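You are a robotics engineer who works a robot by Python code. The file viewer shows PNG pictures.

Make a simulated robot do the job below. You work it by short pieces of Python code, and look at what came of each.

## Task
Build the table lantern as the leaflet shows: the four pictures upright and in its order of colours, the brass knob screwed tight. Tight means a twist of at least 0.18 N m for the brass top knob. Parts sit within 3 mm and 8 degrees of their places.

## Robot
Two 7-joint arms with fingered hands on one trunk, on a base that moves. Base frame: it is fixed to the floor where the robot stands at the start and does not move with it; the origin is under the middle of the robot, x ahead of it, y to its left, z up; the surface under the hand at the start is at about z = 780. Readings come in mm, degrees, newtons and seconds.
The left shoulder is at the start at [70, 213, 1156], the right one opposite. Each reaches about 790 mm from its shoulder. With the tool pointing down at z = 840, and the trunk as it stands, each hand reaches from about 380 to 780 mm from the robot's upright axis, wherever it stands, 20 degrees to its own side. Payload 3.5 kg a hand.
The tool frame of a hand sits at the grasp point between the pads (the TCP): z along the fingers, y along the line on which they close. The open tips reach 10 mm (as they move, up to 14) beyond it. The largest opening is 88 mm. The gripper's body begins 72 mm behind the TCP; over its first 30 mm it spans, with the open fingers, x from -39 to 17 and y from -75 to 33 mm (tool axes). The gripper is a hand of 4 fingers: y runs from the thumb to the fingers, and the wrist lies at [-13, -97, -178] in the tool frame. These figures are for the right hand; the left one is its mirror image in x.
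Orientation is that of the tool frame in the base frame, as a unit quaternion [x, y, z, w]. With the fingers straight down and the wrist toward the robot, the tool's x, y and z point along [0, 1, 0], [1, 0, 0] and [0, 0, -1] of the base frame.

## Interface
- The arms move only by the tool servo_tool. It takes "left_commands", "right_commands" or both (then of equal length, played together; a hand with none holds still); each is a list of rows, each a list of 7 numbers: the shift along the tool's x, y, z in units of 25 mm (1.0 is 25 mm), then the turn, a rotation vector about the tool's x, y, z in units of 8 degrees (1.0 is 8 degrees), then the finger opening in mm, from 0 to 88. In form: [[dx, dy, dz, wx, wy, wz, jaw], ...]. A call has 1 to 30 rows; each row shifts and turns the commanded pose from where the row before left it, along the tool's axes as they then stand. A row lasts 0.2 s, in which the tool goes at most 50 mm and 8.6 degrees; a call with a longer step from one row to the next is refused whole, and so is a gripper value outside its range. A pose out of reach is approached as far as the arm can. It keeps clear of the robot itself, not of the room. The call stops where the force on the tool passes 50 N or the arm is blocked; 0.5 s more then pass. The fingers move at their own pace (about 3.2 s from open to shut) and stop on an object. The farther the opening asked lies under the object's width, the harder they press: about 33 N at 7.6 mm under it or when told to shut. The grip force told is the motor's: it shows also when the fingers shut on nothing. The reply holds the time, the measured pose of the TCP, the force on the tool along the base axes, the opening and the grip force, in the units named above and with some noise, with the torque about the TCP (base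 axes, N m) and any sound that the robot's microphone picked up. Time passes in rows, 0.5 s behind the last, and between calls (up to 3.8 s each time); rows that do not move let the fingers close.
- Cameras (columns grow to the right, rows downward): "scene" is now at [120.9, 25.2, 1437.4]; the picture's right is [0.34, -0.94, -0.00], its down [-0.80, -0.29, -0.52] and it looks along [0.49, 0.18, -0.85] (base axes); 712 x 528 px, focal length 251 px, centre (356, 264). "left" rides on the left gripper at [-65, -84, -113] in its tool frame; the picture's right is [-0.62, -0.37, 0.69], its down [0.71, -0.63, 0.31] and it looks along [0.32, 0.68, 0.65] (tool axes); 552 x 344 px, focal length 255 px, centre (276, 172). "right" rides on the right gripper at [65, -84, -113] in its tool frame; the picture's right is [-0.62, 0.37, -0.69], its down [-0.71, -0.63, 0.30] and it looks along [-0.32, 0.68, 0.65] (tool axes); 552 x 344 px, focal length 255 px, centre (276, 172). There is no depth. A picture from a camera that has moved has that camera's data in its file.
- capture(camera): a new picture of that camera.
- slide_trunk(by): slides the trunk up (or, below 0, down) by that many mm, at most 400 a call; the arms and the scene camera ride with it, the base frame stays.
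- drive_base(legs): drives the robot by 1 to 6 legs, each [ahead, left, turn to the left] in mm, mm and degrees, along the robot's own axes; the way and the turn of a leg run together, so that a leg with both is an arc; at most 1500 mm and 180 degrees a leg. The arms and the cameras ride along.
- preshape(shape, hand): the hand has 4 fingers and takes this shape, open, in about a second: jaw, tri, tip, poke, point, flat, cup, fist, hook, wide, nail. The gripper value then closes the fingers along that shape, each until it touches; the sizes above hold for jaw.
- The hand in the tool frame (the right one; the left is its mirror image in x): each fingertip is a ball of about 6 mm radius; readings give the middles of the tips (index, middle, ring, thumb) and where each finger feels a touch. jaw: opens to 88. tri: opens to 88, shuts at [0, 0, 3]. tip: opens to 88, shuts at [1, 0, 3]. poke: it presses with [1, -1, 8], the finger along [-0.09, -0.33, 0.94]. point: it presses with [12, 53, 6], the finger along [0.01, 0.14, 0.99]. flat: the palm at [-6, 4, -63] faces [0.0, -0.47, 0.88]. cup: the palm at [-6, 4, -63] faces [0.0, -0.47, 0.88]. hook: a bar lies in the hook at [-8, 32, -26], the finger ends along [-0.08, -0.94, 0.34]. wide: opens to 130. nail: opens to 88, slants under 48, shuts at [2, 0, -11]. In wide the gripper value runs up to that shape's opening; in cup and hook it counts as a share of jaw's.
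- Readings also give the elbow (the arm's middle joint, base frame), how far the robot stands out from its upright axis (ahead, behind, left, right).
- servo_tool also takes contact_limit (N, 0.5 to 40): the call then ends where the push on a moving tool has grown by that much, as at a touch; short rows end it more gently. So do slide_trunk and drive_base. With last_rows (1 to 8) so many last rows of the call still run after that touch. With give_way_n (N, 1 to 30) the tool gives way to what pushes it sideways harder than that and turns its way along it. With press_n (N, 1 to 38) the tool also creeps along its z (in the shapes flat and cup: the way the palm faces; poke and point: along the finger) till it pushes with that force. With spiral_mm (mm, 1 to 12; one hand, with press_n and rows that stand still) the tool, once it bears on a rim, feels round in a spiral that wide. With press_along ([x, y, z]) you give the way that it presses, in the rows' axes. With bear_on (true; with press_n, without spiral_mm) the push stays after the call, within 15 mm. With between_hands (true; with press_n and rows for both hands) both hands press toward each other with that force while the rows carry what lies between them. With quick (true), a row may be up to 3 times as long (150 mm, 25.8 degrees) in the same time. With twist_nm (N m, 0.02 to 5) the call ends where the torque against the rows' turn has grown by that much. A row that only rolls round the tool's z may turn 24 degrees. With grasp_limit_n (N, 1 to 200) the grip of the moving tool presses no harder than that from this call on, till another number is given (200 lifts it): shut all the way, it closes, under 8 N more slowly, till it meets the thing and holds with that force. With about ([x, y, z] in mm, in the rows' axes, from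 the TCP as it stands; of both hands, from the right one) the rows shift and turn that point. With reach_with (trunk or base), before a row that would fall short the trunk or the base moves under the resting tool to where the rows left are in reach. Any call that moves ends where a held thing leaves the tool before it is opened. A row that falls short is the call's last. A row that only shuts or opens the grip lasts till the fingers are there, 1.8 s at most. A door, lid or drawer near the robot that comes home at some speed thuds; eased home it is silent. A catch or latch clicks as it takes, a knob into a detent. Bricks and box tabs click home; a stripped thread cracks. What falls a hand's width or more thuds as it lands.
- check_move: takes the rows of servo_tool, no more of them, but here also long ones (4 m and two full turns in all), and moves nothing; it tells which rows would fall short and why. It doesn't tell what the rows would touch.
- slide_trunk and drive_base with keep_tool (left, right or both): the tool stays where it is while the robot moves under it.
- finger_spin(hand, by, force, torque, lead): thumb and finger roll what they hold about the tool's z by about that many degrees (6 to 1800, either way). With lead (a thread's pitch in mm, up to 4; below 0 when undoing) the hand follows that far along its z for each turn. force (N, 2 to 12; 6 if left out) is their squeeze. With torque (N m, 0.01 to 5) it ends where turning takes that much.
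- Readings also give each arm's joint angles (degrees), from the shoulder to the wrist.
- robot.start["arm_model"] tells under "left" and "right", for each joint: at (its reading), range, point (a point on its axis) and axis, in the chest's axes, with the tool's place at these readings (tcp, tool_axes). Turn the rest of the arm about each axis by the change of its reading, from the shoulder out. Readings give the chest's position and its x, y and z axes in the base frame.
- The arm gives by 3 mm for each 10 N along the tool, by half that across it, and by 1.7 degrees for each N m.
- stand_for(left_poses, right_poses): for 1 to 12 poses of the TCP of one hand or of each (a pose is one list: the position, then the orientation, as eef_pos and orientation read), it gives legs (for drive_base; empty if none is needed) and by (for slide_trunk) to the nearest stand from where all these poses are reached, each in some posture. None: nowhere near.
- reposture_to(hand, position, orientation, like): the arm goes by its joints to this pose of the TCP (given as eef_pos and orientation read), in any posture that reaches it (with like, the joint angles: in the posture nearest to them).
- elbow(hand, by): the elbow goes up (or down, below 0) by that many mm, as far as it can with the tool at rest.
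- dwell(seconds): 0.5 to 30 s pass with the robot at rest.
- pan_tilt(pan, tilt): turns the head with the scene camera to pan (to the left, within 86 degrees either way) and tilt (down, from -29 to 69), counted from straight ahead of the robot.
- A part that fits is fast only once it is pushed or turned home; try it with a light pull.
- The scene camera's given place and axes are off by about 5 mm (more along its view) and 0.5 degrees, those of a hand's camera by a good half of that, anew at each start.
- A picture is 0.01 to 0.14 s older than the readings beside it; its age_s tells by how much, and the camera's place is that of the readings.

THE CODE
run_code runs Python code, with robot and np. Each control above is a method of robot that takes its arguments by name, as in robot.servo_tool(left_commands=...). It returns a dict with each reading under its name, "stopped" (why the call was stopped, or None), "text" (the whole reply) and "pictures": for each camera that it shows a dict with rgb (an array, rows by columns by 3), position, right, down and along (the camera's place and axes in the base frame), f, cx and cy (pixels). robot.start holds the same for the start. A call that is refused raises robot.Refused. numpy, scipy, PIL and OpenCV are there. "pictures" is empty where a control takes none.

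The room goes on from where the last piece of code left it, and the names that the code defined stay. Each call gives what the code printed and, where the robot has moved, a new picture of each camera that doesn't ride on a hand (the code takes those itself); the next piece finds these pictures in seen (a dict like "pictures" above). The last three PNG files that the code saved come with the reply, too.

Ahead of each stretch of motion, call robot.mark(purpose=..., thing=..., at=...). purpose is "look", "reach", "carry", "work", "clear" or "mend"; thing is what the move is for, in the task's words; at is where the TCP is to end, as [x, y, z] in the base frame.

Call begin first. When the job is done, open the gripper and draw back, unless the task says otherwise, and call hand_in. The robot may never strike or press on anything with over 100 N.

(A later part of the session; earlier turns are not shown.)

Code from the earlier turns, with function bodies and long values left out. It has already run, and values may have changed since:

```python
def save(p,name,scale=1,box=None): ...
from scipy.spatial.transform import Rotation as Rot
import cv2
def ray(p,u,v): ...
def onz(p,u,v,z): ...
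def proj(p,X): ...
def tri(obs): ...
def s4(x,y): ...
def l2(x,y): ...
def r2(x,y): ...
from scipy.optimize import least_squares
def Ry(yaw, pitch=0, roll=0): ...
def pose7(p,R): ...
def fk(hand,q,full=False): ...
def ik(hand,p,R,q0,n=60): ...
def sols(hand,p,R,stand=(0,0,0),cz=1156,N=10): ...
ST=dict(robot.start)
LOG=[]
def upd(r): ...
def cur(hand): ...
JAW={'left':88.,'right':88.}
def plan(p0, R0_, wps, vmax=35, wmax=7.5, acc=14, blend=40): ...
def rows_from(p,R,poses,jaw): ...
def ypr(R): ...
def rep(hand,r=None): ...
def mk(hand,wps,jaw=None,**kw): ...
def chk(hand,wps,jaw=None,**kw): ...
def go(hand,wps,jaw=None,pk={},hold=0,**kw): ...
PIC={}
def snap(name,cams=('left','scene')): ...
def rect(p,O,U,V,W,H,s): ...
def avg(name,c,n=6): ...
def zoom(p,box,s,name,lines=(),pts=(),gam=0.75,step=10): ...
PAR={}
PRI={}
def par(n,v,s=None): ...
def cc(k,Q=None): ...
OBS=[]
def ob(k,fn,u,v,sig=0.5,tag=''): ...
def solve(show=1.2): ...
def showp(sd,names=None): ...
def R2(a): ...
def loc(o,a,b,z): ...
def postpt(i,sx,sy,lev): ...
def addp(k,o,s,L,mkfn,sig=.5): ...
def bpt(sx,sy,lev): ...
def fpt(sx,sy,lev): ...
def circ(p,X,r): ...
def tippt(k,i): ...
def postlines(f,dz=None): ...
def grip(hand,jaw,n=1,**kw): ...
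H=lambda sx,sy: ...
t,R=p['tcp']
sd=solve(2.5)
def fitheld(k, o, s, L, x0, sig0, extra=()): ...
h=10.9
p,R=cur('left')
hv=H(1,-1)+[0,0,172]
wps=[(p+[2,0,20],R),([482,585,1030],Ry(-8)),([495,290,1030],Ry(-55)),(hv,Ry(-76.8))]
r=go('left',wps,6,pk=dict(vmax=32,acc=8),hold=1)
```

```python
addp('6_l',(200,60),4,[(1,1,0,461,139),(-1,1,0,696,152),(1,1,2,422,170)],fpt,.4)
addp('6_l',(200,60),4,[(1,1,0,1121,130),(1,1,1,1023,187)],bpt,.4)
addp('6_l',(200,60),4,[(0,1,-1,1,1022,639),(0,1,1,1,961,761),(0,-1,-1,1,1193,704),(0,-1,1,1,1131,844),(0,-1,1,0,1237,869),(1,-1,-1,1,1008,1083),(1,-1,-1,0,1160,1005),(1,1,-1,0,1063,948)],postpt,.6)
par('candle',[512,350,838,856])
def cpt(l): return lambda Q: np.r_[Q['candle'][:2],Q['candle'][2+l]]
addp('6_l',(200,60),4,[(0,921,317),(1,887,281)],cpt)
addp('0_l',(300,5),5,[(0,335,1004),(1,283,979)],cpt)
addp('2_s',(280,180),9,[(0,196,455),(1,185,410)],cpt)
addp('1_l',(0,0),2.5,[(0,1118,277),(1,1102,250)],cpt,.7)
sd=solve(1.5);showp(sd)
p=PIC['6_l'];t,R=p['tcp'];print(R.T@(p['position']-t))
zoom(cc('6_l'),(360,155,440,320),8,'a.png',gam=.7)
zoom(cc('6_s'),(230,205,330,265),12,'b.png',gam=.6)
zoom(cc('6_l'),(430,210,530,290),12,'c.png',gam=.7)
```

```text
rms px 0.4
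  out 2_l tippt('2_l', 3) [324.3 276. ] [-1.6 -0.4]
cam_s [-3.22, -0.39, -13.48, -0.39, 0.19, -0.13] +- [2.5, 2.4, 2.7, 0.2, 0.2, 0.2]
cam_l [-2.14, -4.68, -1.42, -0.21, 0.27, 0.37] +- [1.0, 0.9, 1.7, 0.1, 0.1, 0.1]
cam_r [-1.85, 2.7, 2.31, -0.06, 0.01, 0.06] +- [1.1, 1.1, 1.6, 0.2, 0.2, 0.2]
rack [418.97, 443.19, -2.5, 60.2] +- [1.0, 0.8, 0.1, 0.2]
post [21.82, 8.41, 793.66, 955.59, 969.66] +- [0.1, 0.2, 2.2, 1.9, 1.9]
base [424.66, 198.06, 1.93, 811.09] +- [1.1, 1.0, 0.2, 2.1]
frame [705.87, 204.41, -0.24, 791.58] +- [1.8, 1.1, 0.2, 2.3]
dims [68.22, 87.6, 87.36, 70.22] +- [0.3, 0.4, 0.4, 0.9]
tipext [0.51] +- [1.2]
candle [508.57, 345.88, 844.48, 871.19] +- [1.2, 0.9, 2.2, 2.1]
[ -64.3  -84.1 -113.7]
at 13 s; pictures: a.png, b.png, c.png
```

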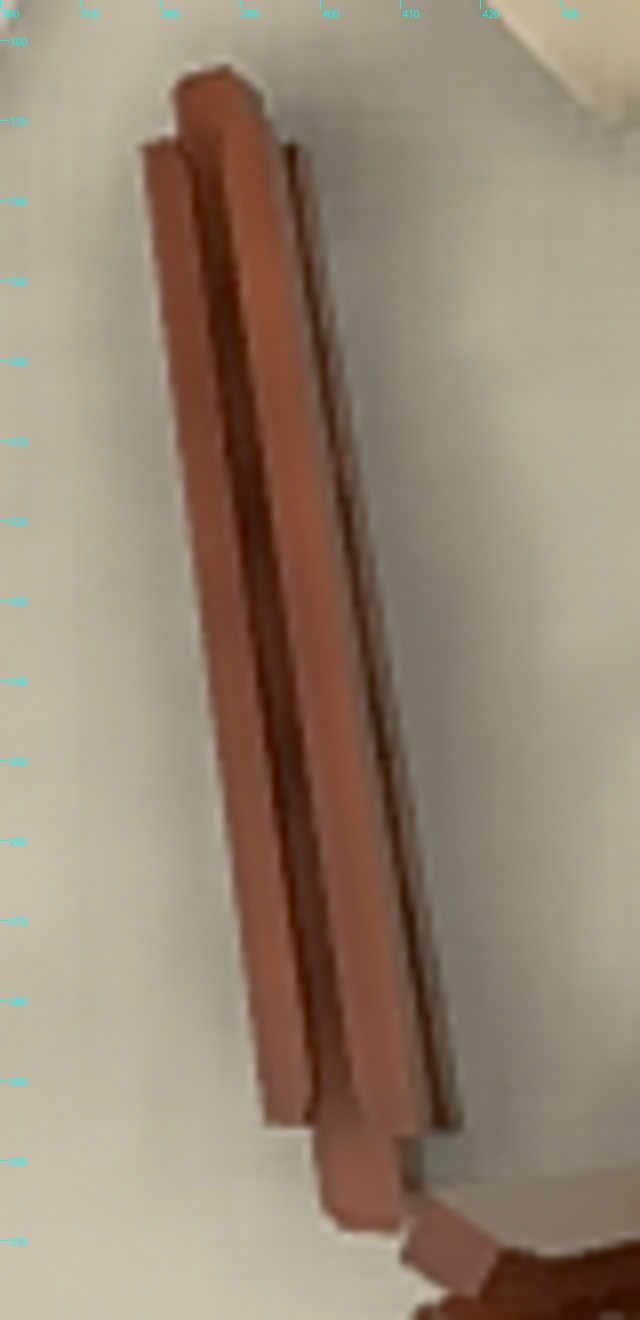

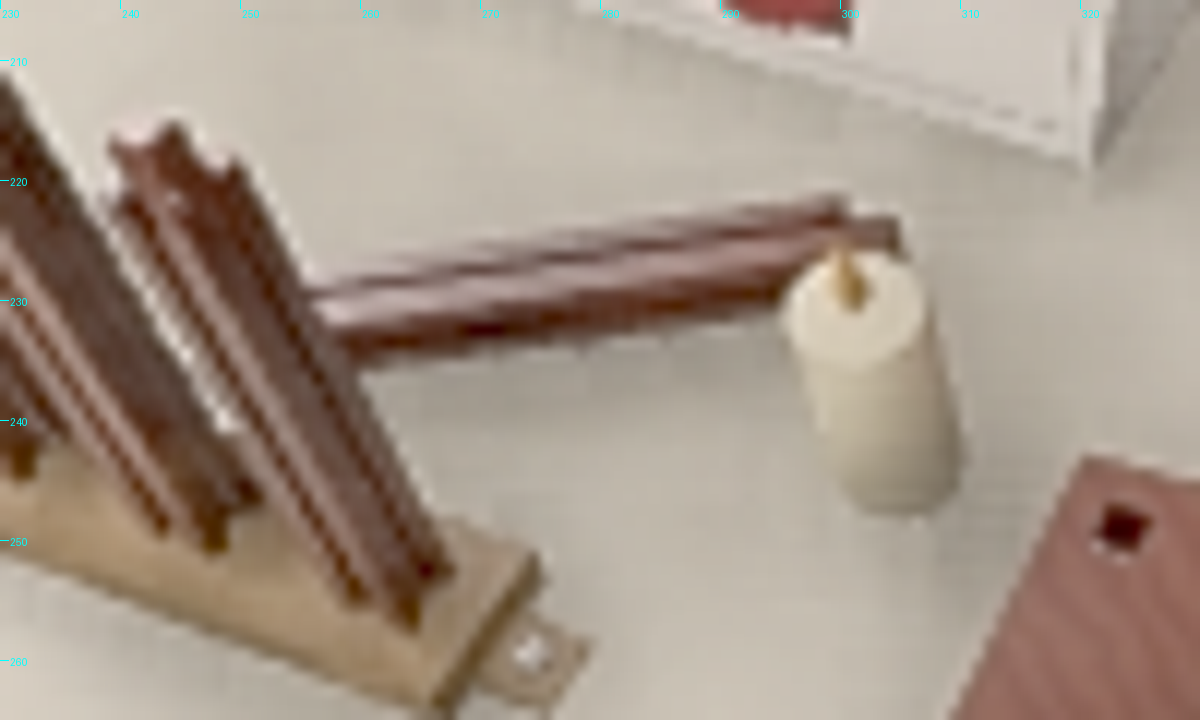

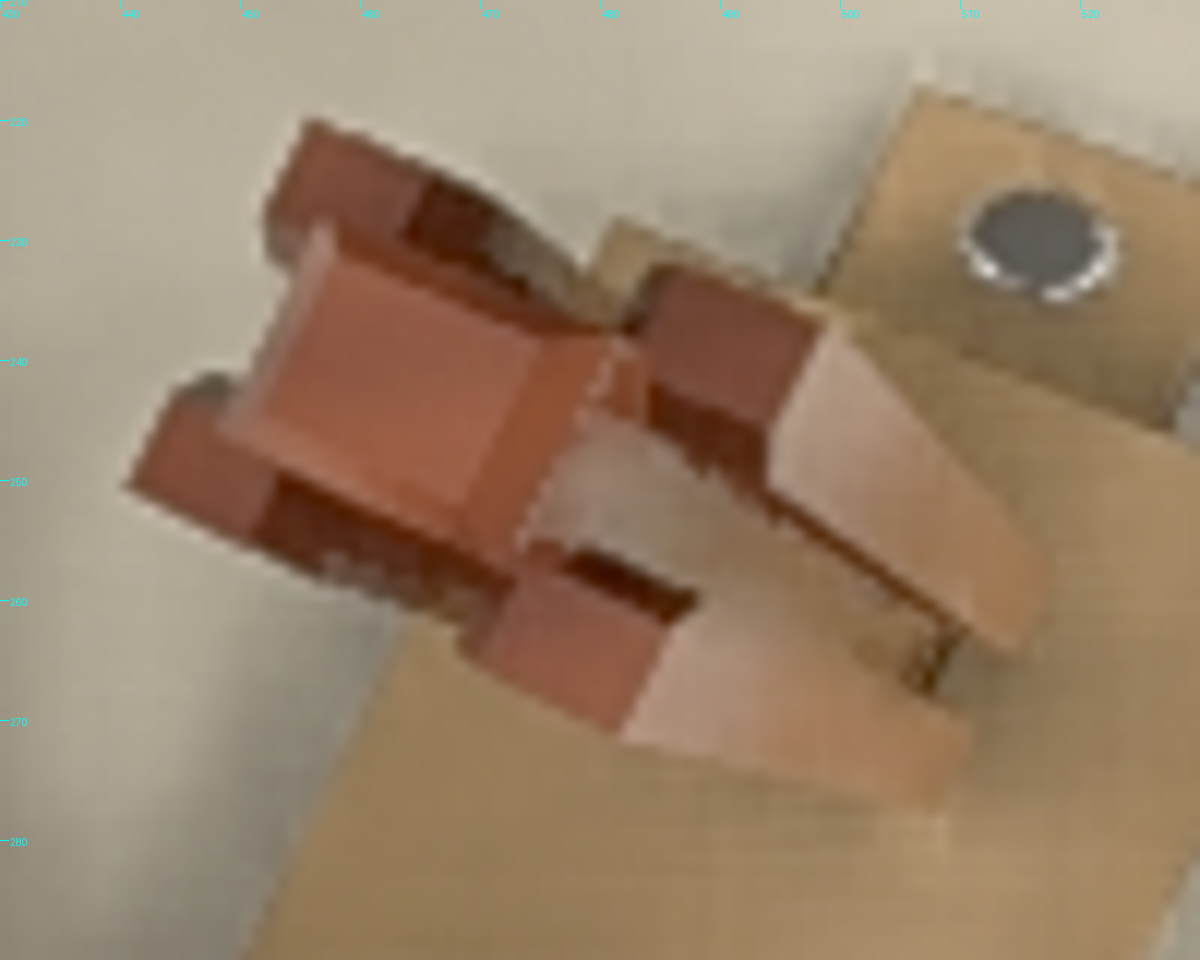

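```python
g=postpt(0,0,0,1)(PAR)+[-0.7,-0.7,-17];print(g)
robot.mark(purpose='reach',thing='post',at=g.tolist())
r=upd(robot.preshape(shape='tip',hand='left'));print(ST['left_fingertips'],ST['left_width']);rep('left',r)
yk=PAR['rack'][2]
r=go('left',[(g+[0,0,62],Ry(yk)),(g,None)],44,pk=dict(vmax=25,acc=8,blend=25),hold=1)
print(ST['left_fingertips'])
avg('7','left',3)
p=cc('7_l');t,R=p['tcp'];print(R.T@(PIC['7_l']['position']-t))
zoom(p,(200,100,500,320),5,'a.png',[circ(p,t+R@np.array(x),6) for x in p['tips']]+postlines(lambda a,b,c:postpt(0,a,b,c)(PAR)),gam=.6)
```

```text
[418.3 442.5 938.6]
[[-1.8, 49.1, 2.4], [6.4, -3.4, -36.7], [20.5, -6.1, -46.7], [0.1, -48.4, 2.1]] 77.9
t=14.2 left p=[ 487.5  473.4 1030.7] yaw,tiltx,tilty=[-25.32, -0.16, 0.04] F=[0.8, 0.7, -0.6] M=[-0.02, 0.03, 0.01] w=77.9 g=0.0 stopped=None
t=16.5 left p=[418.4 443.3 939.3] yaw,tiltx,tilty=[-2.59, 0.09, 0.24] F=[0.7, -0.3, 0.7] M=[-0.01, -0.03, 0.0] w=42.9 g=0.0 stopped=None
   > left joints allow a turn about the tool's z of: [160.0, -270.0]
[[-0.2, 27.8, 3.1], [7.5, -2.4, -39.8], [21.2, -6.7, -45.9], [-0.4, -28.3, 1.5]]
[ -65.8  -83.6 -113.9]
at 17 s; pictures: scene, a.png
```

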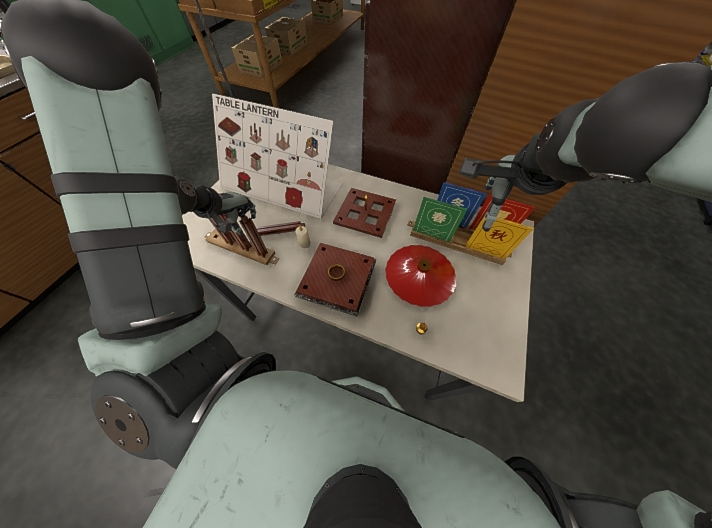

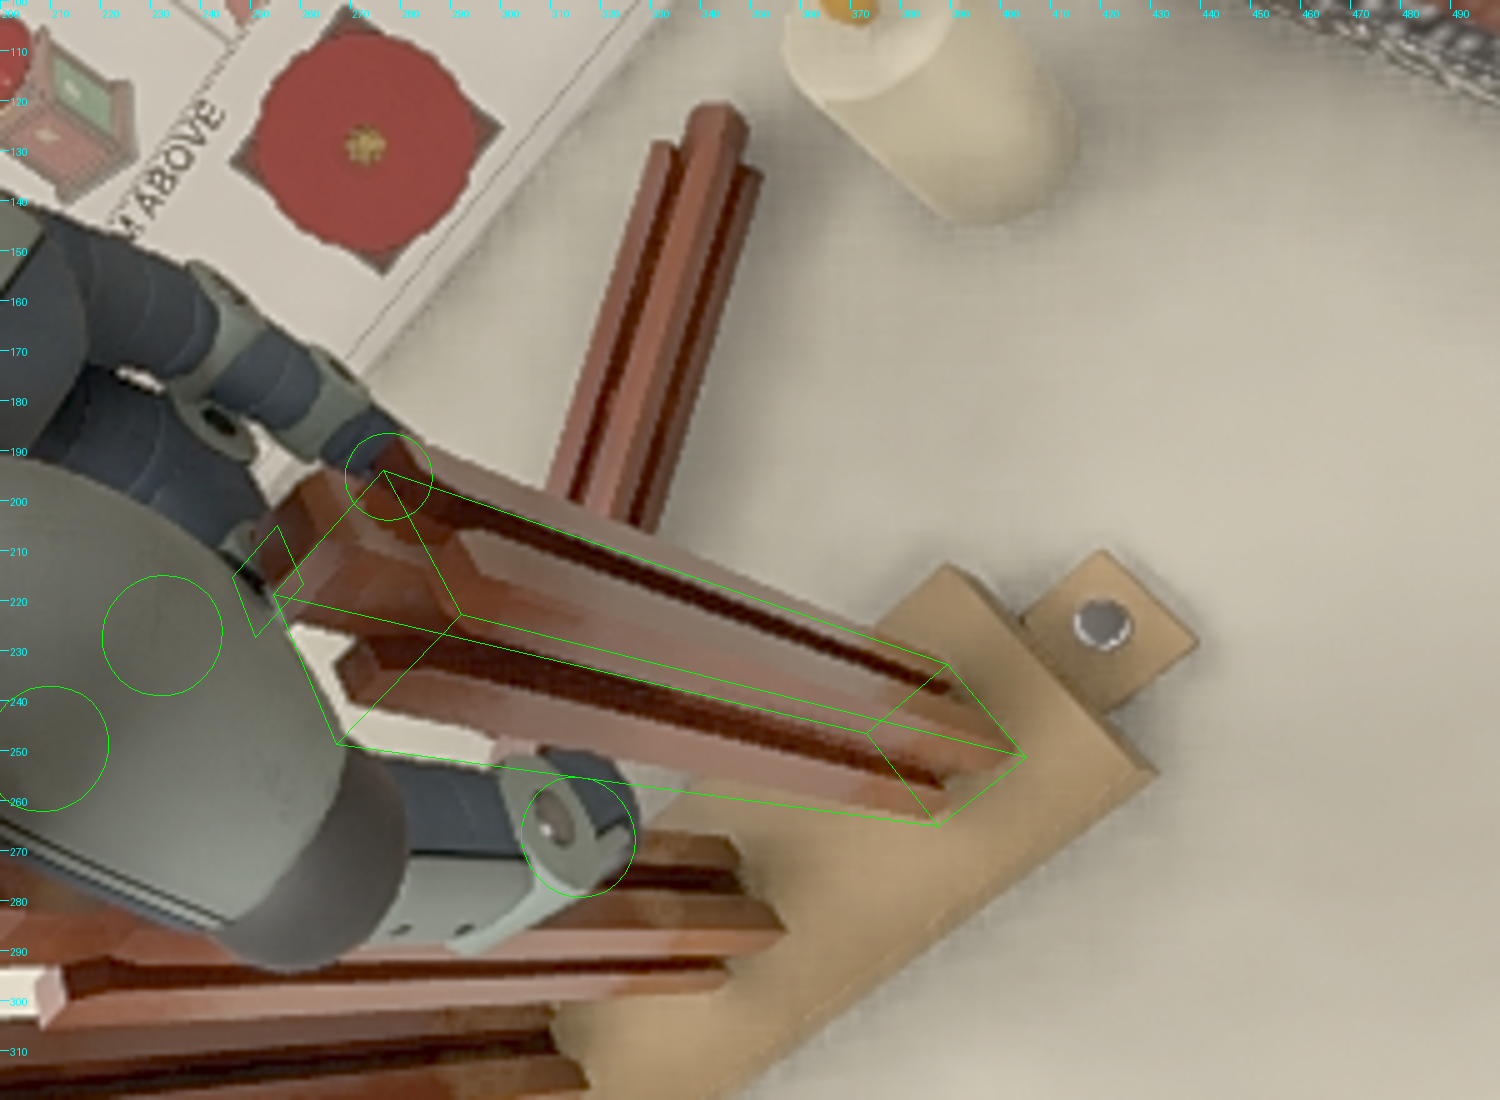

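```python
addp('7_l',(200,100),5,[(0,1,-1,1,394,432),(0,-1,1,1,347,703),(0,-1,-1,1,472,570),(0,-1,-1,0,1025,753),(0,-1,1,0,934,819),(0,1,-1,0,943,655)],postpt,.6)
for k in PIC:
    if k[-1]=='l':
        p=PIC[k];t,R=p['tcp'];A=np.array([p['right'],p['down'],p['along']]).T
        print(k,R.T@(p['position']-t),np.round(np.degrees(Rot.from_matrix(R.T@A).as_rotvec()),2).tolist())
MR={'l':Rot.from_matrix(np.array([PIC[k]['tcp'][1].T@np.array([PIC[k][a] for a in ['right','down','along']]).T for k in PIC if k[-1]=='l'])).mean().as_matrix()}
MR['r']=np.diag([-1,1,1.])@MR['l']@np.diag([-1,1,1.]);MT={'l':np.array([-65,-84,-113.]),'r':np.array([65,-84,-113.])}
MODE=[0,0]
def basepose(k):
    p=PIC[k];key=('bp',)+tuple(MODE)
    if key not in p:
        A=np.array([p['right'],p['down'],p['along']]).T;o=np.array(p['position'],float);c=k[-1]
        if c!='s':
            t,R=p['tcp'];A2=R@MR[c]
            A=A@Rot.from_rotvec(MODE[1]*Rot.from_matrix(A.T@A2).as_rotvec()).as_matrix()
            o=o+MODE[0]*(t+A@MR[c].T@MT[c]-o)
        p[key]=(o,A)
    return p[key]
def cc(k,Q=None):
    Q=Q or PAR;c=k[-1];o,A=basepose(k);q=dict(PIC[k])
    if 'pic_'+k in Q:
        e=Q['pic_'+k];o=o+A@e[:3];A=A@cv2.Rodrigues(np.radians(e[3:]))[0]
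    if c!='s': R=A@MR[c].T;q['tcp']=(o-R@MT[c],R)
    e=Q['cam_'+c];o=o+A@e[:3];A=A@cv2.Rodrigues(np.radians(e[3:]))[0]
    q.update(position=o,right=A[:,0],down=A[:,1],along=A[:,2]);return q
def tippt(k,i):
    x=np.array(PIC[k]['tips'][i])
    def fn(Q):
        t,R=cc(k,Q)['tcp'];return t+R@(x+[0,0,Q['tipext'][0]])
    return fn
OBS[:]=[o for o in OBS if not o[4].startswith('tippt')]
addp('2_l',(230,140),7,[('2_l',0,345,268),('2_l',1,258,360),('2_l',3,660,952)],tippt,1.5)
addp('3_l',(200,100),5,[('3_l',0,412,416),('3_l',3,597,828)],tippt,1.5)
addp('6_l',(200,60),4,[('6_l',0,381,579),('6_l',1,325,632)],tippt,1.5)
addp('0_r',(190,130),6,[('0_r',0,597,190),('0_r',1,660,272),('0_r',2,745,340),('0_r',3,207,1020)],tippt,1.5)
for m in [(0,0),(1,1),(1,0),(.5,0),(.5,.5)]:
    MODE[:]=m;print(m);sd=solve(3)
    print(' prior cost',sum((((PAR[n]-PRI[n][0])/PRI[n][1])**2).sum() for n in PAR).round(1));showp(sd,['cam_l','cam_s','rack','post','base'])
```

```text
0_l [ -62.9  -85.7 -113.9] [-44.88, -43.72, -128.28]
1_l [ -65.6  -86.9 -113.5] [-45.03, -43.74, -128.25]
2_l [ -63.6  -86.  -112.8] [-44.9, -43.89, -128.48]
3_l [ -64.1  -84.7 -113.8] [-45.0, -43.54, -128.48]
4_l [ -64.7  -84.9 -112.9] [-45.23, -43.66, -128.44]
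5_l [ -65.8  -86.3 -114.5] [-45.24, -43.65, -128.47]
6_l [ -64.3  -84.1 -113.7] [-45.19, -43.67, -128.63]
7_l [ -65.8  -83.6 -113.9] [-45.18, -43.75, -128.54]
(0, 0)
rms px 0.48
 prior cost 76.1
cam_l [-2.15, -3.03, -0.89, -0.22, 0.21, 0.18] +- [0.9, 0.6, 1.5, 0.1, 0.1, 0.1]
cam_s [-3.37, -0.03, -11.81, -0.31, 0.15, -0.29] +- [2.5, 2.4, 2.7, 0.2, 0.2, 0.2]
rack [419.26, 444.02, -2.31, 60.4] +- [0.9, 0.7, 0.1, 0.2]
post [21.92, 8.45, 792.05, 953.93, 968.12] +- [0.1, 0.2, 2.0, 1.7, 1.7]
base [425.29, 198.87, 2.08, 810.8] +- [1.0, 0.9, 0.2, 2.0]
(1, 1)
rms px 0.48
 prior cost 38.7
cam_l [-2.36, -2.42, -0.27, -0.11, 0.3, 0.27] +- [0.9, 0.6, 1.5, 0.1, 0.1, 0.1]
cam_s [-2.08, -0.52, -11.12, -0.34, 0.14, -0.24] +- [2.4, 2.4, 2.7, 0.2, 0.2, 0.2]
rack [420.69, 443.99, -2.42, 60.36] +- [0.9, 0.6, 0.1, 0.2]
post [21.92, 8.44, 790.64, 952.96, 967.18] +- [0.1, 0.2, 2.0, 1.7, 1.7]
base [426.5, 198.12, 2.06, 809.36] +- [1.0, 0.9, 0.2, 2.0]
(1, 0)
rms px 0.47
 prior cost 42.4
cam_l [-2.24, -2.62, -0.57, -0.16, 0.24, 0.25] +- [0.9, 0.6, 1.5, 0.1, 0.1, 0.1]
cam_s [-2.41, -0.19, -12.6, -0.35, 0.19, -0.18] +- [2.5, 2.4, 2.7, 0.2, 0.2, 0.2]
rack [420.35, 443.87, -2.43, 60.3] +- [0.9, 0.6, 0.1, 0.2]
post [21.89, 8.42, 791.52, 953.45, 967.65] +- [0.1, 0.2, 2.0, 1.7, 1.7]
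base [426.33, 197.97, 1.98, 808.88] +- [1.0, 0.9, 0.2, 2.0]
(0.5, 0)
rms px 0.48
 prior cost 50.7
cam_l [-2.2, -2.83, -0.74, -0.19, 0.22, 0.22] +- [0.9, 0.6, 1.5, 0.1, 0.1, 0.1]
cam_s [-2.87, -0.11, -12.22, -0.33, 0.17, -0.24] +- [2.5, 2.4, 2.7, 0.2, 0.2, 0.2]
rack [419.81, 443.93, -2.37, 60.36] +- [0.9, 0.6, 0.1, 0.2]
post [21.91, 8.44, 791.77, 953.69, 967.9] +- [0.1, 0.2, 2.0, 1.7, 1.7]
base [425.81, 198.4, 2.03, 809.86] +- [1.0, 0.9, 0.2, 2.0]
(0.5, 0.5)
rms px 0.48
 prior cost 48.2
cam_l [-2.24, -2.75, -0.76, -0.16, 0.25, 0.23] +- [0.9, 0.6, 1.5, 0.1, 0.1, 0.1]
cam_s [-2.82, -0.23, -11.52, -0.33, 0.15, -0.26] +- [2.5, 2.4, 2.7, 0.2, 0.2, 0.2]
rack [419.86, 443.93, -2.37, 60.4] +- [0.9, 0.6, 0.1, 0.2]
post [21.92, 8.44, 791.45, 953.56, 967.77] +- [0.1, 0.2, 2.0, 1.7, 1.7]
base [425.72, 198.49, 2.06, 810.31] +- [1.0, 0.9, 0.2, 2.0]
at 17 s; pictures: none, as the robot has not moved
```

```python
MODE[:]=(1,.7);sd=solve(3);showp(sd,['cam_l','rack','post','base'])
t,R=cc('7_l')['tcp'];m=R.T@(postpt(0,0,0,1)(PAR)+[0,0,-18]-t);print('model in tool',m)
h=11
x7=fitheld('7_l',(200,100),5,[((-h,h,-18),394,432),((h,-h,-18),347,703),((-h,-h,-18),472,570),((-h,-h,144),1025,753),((h,-h,144),934,819),((-h,h,144),943,655)],np.r_[0,0,m[2],0,0,0],np.array([5,5,1.5,5,5,10.]))
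t,R=cc('3_l')['tcp'];m=R.T@(postpt(3,0,0,1)(PAR)+[0,0,-18]-t);print('model in tool',m)
x5=fitheld('5_l',(240,170),7,[((-h,-h,144),1158,580),((h,-h,144),1012,659),((-h,h,144),1076,438),((-h,-h,-18),337,327),((-h,h,-18),272,97)],np.r_[0,0,m[2],0,0,0],np.array([5,5,3,5,5,10.]))
```

```text
rms px 0.47
cam_l [-2.32, -2.48, -0.37, -0.12, 0.28, 0.27] +- [0.9, 0.6, 1.5, 0.1, 0.1, 0.1]
rack [420.58, 443.95, -2.43, 60.34] +- [0.9, 0.6, 0.1, 0.2]
post [21.91, 8.43, 790.91, 953.11, 967.32] +- [0.1, 0.2, 2.0, 1.7, 1.7]
base [426.44, 198.08, 2.04, 809.24] +- [1.0, 0.9, 0.2, 2.0]
model in tool [-0.3  2.8  4.5]
held [-0.78, 2.75, 4.21, 0.64, 0.76, -0.41] res [0.1, 0.1, -0.4, -0.1, 0.3, 0.1, -0.3, -0.8, 0.1, 0.2, 0.3, 0.6]
model in tool [ 0.2 -0.6 -0.1]
held [-1.13, 3.65, 1.17, 1.78, 0.15, 11.23] res [0.1, 0.8, 0.3, -0.5, -0.4, -0.2, 0.2, 0.0, -0.3, -0.0]
at 17 s; pictures: none, as the robot has not moved
```

```python
for c in 'slr': par('int_'+c,[0,0],[2,2])
_cc=cc
def cc(k,Q=None):
    Q=Q or PAR;q=_cc(k,Q);e=Q['int_'+k[-1]];q['f']=PIC[k]['f']*(1+e[0]/100);q['k1']=e[1]/100;return q
def proj(p,X):
    d=np.array(X,float)-p['position'];z=d@p['along'];x=(d@p['right'])/z;y=(d@p['down'])/z;s=1+p.get('k1',0)*(x*x+y*y)
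    return np.stack([p['cx']+p['f']*x*s,p['cy']+p['f']*y*s],-1)
def ray(p,u,v):
    x0=(u-p['cx'])/p['f'];y0=(v-p['cy'])/p['f'];x,y=x0,y0
    for i in range(8): s=1+p.get('k1',0)*(x*x+y*y);x,y=x0/s,y0/s
    d=p['along']+p['right']*x+p['down']*y
    return np.array(p['position'],float),d/np.linalg.norm(d)
sd=solve(1.3);print(' prior cost',sum((((PAR[n]-PRI[n][0])/PRI[n][1])**2).sum() for n in PAR).round(1));showp(sd)
t,R=cc('7_l')['tcp'];m=R.T@(postpt(0,0,0,1)(PAR)+[0,0,-18]-t);print('model in tool',m)
t,R=cc('3_l')['tcp'];m=R.T@(postpt(3,0,0,1)(PAR)+[0,0,-18]-t);print('model in tool',m)
```

```text
rms px 0.47
  out 1_l postpt(0, -1, -1, 1) [422.6 206. ] [ 1.2 -0.7]
  out 3_l postpt(3, -1, -1, 1) [291.  220.6] [-0.7 -1.6]
  out 7_l postpt(0, -1, -1, 1) [294.4 214. ] [-0.4  1.3]
  out 7_l postpt(0, -1, -1, 0) [405.  250.6] [ 0.2 -2.8]
  out 7_l postpt(0, -1, 1, 0) [386.8 263.8] [ 0.8 -2. ]
  out 7_l postpt(0, 1, -1, 0) [388.6 231. ] [ 0.9 -1.3]
  out 3_l tippt('3_l', 3) [319.4 265.6] [-1.1 -0.9]
 prior cost 34.6
cam_s [-2.41, -1.01, -4.42, -0.4, 0.2, -0.22] +- [2.6, 2.5, 6.0, 0.2, 0.2, 0.2]
cam_l [-2.08, -2.37, 0.29, -0.07, 0.16, 0.25] +- [0.9, 0.6, 1.6, 0.1, 0.1, 0.1]
cam_r [-2.82, 1.28, 1.42, 0.08, -0.01, 0.13] +- [1.1, 0.9, 2.1, 0.2, 0.2, 0.2]
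rack [420.69, 443.92, -2.39, 60.39] +- [0.9, 0.7, 0.1, 0.2]
post [21.92, 8.44, 791.09, 953.18, 967.41] +- [0.1, 0.2, 2.1, 1.7, 1.7]
base [426.36, 197.73, 2.03, 809.51] +- [1.1, 0.9, 0.2, 2.2]
frame [707.66, 204.37, -0.24, 791.31] +- [1.9, 1.1, 0.2, 2.5]
dims [68.39, 87.79, 87.51, 70.13] +- [0.3, 0.4, 0.4, 0.9]
tipext [0.03] +- [1.2]
candle [510.37, 346.14, 842.54, 869.22] +- [1.1, 0.7, 2.2, 2.1]
int_s [-1.25, 0.16] +- [0.8, 0.8]
int_l [-0.51, -0.09] +- [0.4, 0.2]
int_r [0.58, -0.13] +- [1.0, 0.6]
model in tool [-0.3  2.9  4.4]
model in tool [ 0.2 -0.5 -0.1]
at 17 s; pictures: none, as the robot has not moved
```

```python
def free(name,obs,sig=.5):
    X,e=tri([(cc(k),u,v) for k,u,v in obs]) if name not in PAR else (PAR[name],0)
    par(name,X)
    for k,u,v in obs: ob(k,(lambda n:lambda Q:Q[n])(name),u,v,sig,name)
def px(k,o,s,x,y): return (k,o[0]+x/s,o[1]+y/s)
OBS[:]=[o for o in OBS if not (o[0]=='7_l' and o[4].endswith('1)'))]
free('screw',[px('7_l',(200,100),5,1102,621),px('6_l',(430,210),12,1037,235),px('1_l',(230,170),5,1263,227),px('0_l',(0,0),2,798,604)])
free('tab1',[px('7_l',(200,100),5,1101,548),px('6_l',(430,210),12,918,87),px('1_l',(230,170),5,1259,165)])
free('tab2',[px('7_l',(200,100),5,1198,640),px('6_l',(200,60),4,1343,667),px('1_l',(230,170),5,1355,242)])
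free('rk1',[px('7_l',(200,100),5,947,562),px('6_l',(430,210),12,618,215),px('1_l',(230,170),5,1118,173)])
for c in 'slr': par('int_'+c,[0,0],[.7,.1])
sd=solve(1.3);print(' prior cost',sum((((PAR[n]-PRI[n][0])/PRI[n][1])**2).sum() for n in PAR).round(1));showp(sd,['cam_l','rack','post','base','pic_7_l','pic_3_l'])
t,R=cc('7_l')['tcp'];m=R.T@(postpt(0,0,0,1)(PAR)+[0,0,-18]-t);print('model in tool',m)
x7=fitheld('7_l',(200,100),5,[((-h,h,-18),394,432),((h,-h,-18),347,703),((-h,-h,-18),472,570),((-h,-h,144),1025,753),((h,-h,144),934,819),((-h,h,144),943,655)],np.r_[0,0,m[2],0,0,0],np.array([5,5,1.5,5,5,10.]))
p=cc('7_l')
zoom(p,(200,140,420,300),7,'a.png',[circ(p,t+R@np.array(x),6) for x in p['tips']]+postlines(lambda a,b,c:postpt(0,a,b,c)(PAR)),gam=.45)
avg('7','scene',3);p2=cc('7_s')
zoom(p2,(200,180,290,270),12,'b.png',[circ(p2,t+R@np.array(x),6) for x in p['tips']]+postlines(lambda a,b,c:postpt(0,a,b,c)(PAR)),gam=.5)
```

```text
rms px 0.38
  out 1_l postpt(0, -1, -1, 1) [422.6 206. ] [ 1.2 -0.5]
  out 3_l postpt(3, -1, -1, 1) [291.  220.6] [-1.  -1.3]
  out 3_l tippt('3_l', 3) [319.4 265.6] [-1.1 -1.1]
 prior cost 19.8
cam_l [-2.1, -2.74, -0.45, -0.15, 0.23, 0.38] +- [0.9, 0.6, 1.6, 0.1, 0.1, 0.1]
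rack [419.6, 444.21, -2.5, 60.1] +- [0.9, 0.6, 0.1, 0.2]
post [21.8, 8.39, 792.48, 954.5, 968.58] +- [0.1, 0.2, 1.9, 1.7, 1.7]
base [425.36, 198.67, 1.99, 809.84] +- [1.0, 0.9, 0.2, 2.0]
pic_7_l [0.15, -0.44, -0.01, 0.05, 0.02, -0.02] +- [0.4, 0.4, 0.5, 0.1, 0.1, 0.1]
pic_3_l [-0.34, 0.04, 0.49, 0.02, 0.05, -0.02] +- [0.4, 0.4, 0.5, 0.1, 0.1, 0.1]
model in tool [1.5 0.9 2.8]
held [-1.35, 2.12, 3.36, 0.65, 0.91, -0.39] res [0.1, -0.0, -0.5, 0.0, 0.3, 0.1, -0.3, -0.8, 0.1, 0.2, 0.3, 0.6]
at 17 s; pictures: a.png, b.png
```

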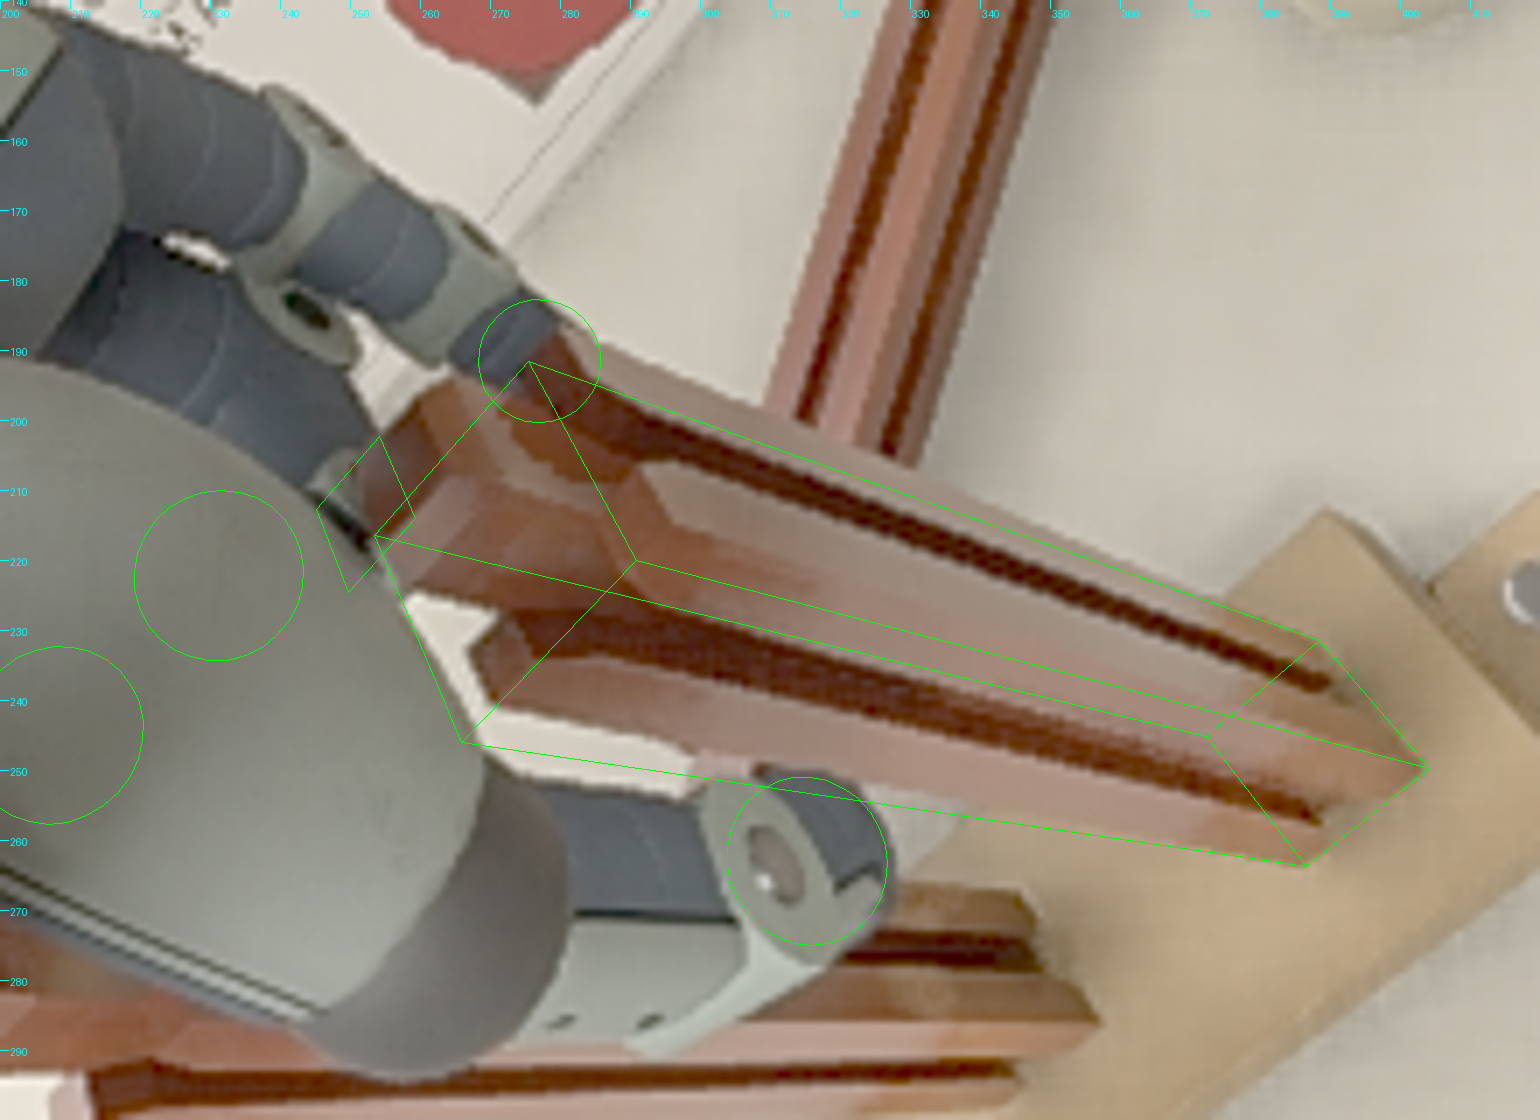

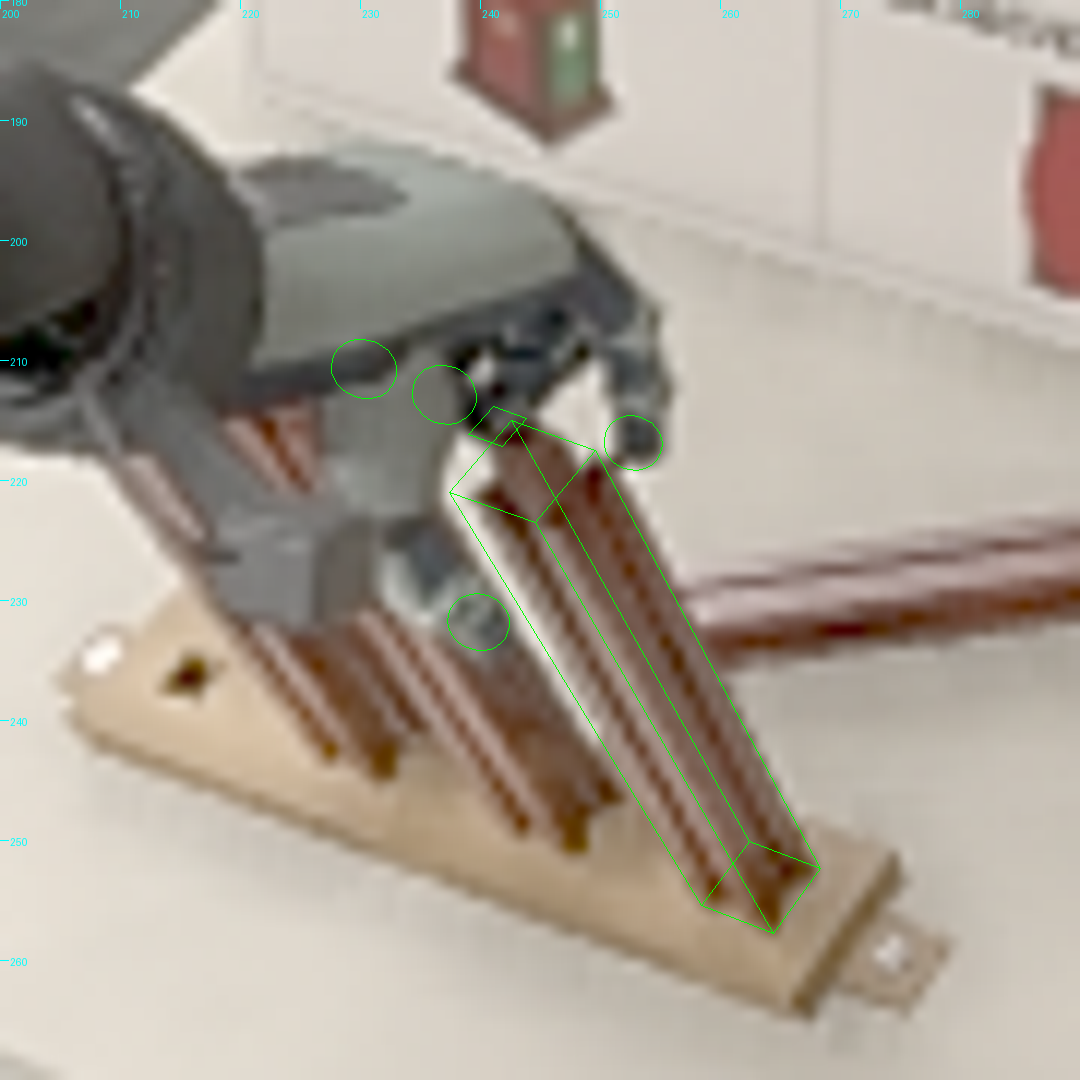

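```python
rows=[[0.5/25,0.8/25,-3/25,0,0,0,44]]+[[0,0,0,0,0,0,0]]*4
JAW['left']=0
r=upd(robot.servo_tool(left_commands=rows,grasp_limit_n=8));rep('left',r);print(ST['left_fingertips'])
avg('8','left',3)
p=cc('8_l');t,R=p['tcp']
zoom(p,(200,140,420,300),7,'a.png',[circ(p,t+R@np.array(x),6) for x in p['tips']]+postlines(lambda a,b,c:postpt(0,a,b,c)(PAR)),gam=.5)
```

```text
t=19.3 left p=[418.2 442.8 943.7] yaw,tiltx,tilty=[-2.59, 0.24, 0.08] F=[0.6, -0.9, -0.5] M=[-0.02, 0.0, 0.01] w=20.5 g=8.0 stopped=None
   > left_mean force: [0.1, 0.09, 0.11]
   > left_touch: [[0.3, 12.5, 2.7], -, -, [0.1, -9.9, 2.4]]
   > right_mean force: [-0.03, 0.35, 0.12]
   > left joints allow a turn about the tool's z of: [160.0, -270.0]
[[-0.5, 15.4, 2.9], [6.6, -3.0, -47.7], [21.1, -5.7, -53.8], [-0.6, -15.5, 2.3]]
at 19 s; pictures: scene, a.png
```

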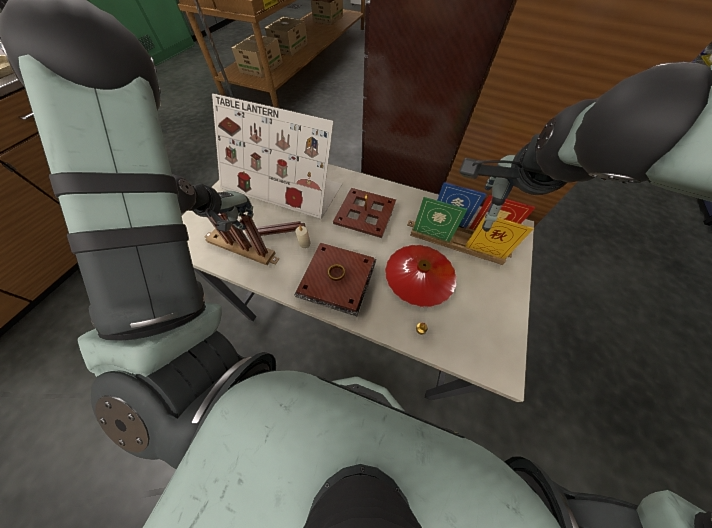

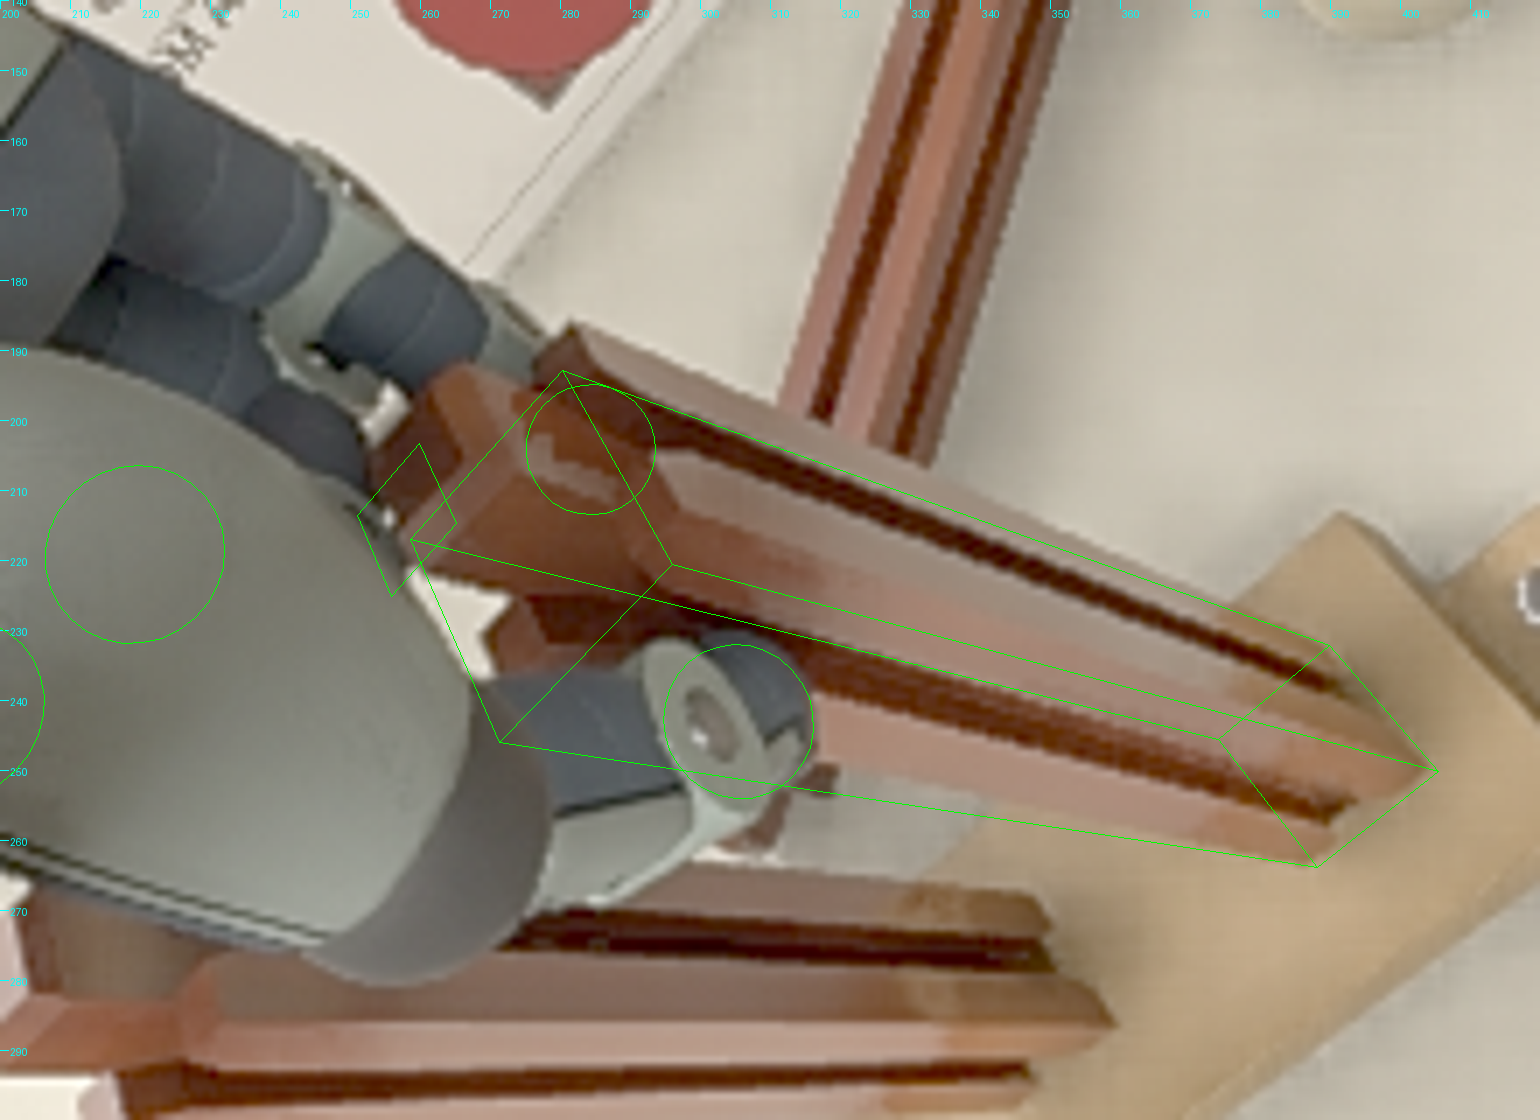

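```python
t,R=cc('8_l')['tcp'];m8=R.T@(postpt(0,0,0,1)(PAR)+[0,0,-18]-t);print('model in tool',m8)
x8=fitheld('8_l',(200,140),7,[((-h,h,-18),570,320),((-h,-h,-18),680,502),((-h,-h,144),1432,770),((h,-h,144),1305,862),((-h,h,144),1320,640)],np.r_[0,0,m8[2],0,0,0],np.array([5,5,1.5,5,5,10.]))
robot.mark(purpose='carry',thing='post',at=(H(1,-1)+[0,0,151]).tolist())
p,R=cur('left')
r=go('left',[(p+[0,0,25],R)],pk=dict(vmax=10,acc=6));print(ST['left_fingertips'])
avg('9','left',3)
p=cc('9_l');t,R=p['tcp']
def heldlines(k,x):
    t,R=cc(k)['tcp'];Rm=Rot.from_rotvec(np.radians(x[3:]))
    return postlines(lambda a,b,c:t+R@(x[:3]+Rm.apply([a*[11,11,4.2][c],b*[11,11,4.2][c],[144,-18,-32][c]])))
zoom(p,(200,140,420,300),7,'a.png',[circ(p,t+R@np.array(x),6) for x in p['tips']]+heldlines('9_l',x8),gam=.5)
```

```text
model in tool [1.5 1.3 7.2]
held [-1.07, 4.63, 7.23, 1.05, 1.2, -0.45] res [0.1, -0.3, -0.1, 0.3, -0.4, -0.5, 0.3, 0.3, 0.1, 0.2]
t=20.4 left p=[420.1 443.2 965.8] yaw,tiltx,tilty=[-2.59, 0.17, 0.16] F=[-0.7, 0.0, -0.3] M=[0.01, -0.01, -0.03] w=20.5 g=8.0 stopped=None
   > left_touch: [[-0.2, 11.3, 3.5], -, -, [0.3, -9.9, 2.0]]
   > left joints allow a turn about the tool's z of: [100.0, -270.0]
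[[-0.5, 15.4, 2.9], [7.2, -2.1, -48.7], [21.6, -3.5, -55.2], [-0.6, -15.5, 2.3]]
at 20 s; pictures: scene, a.png
```

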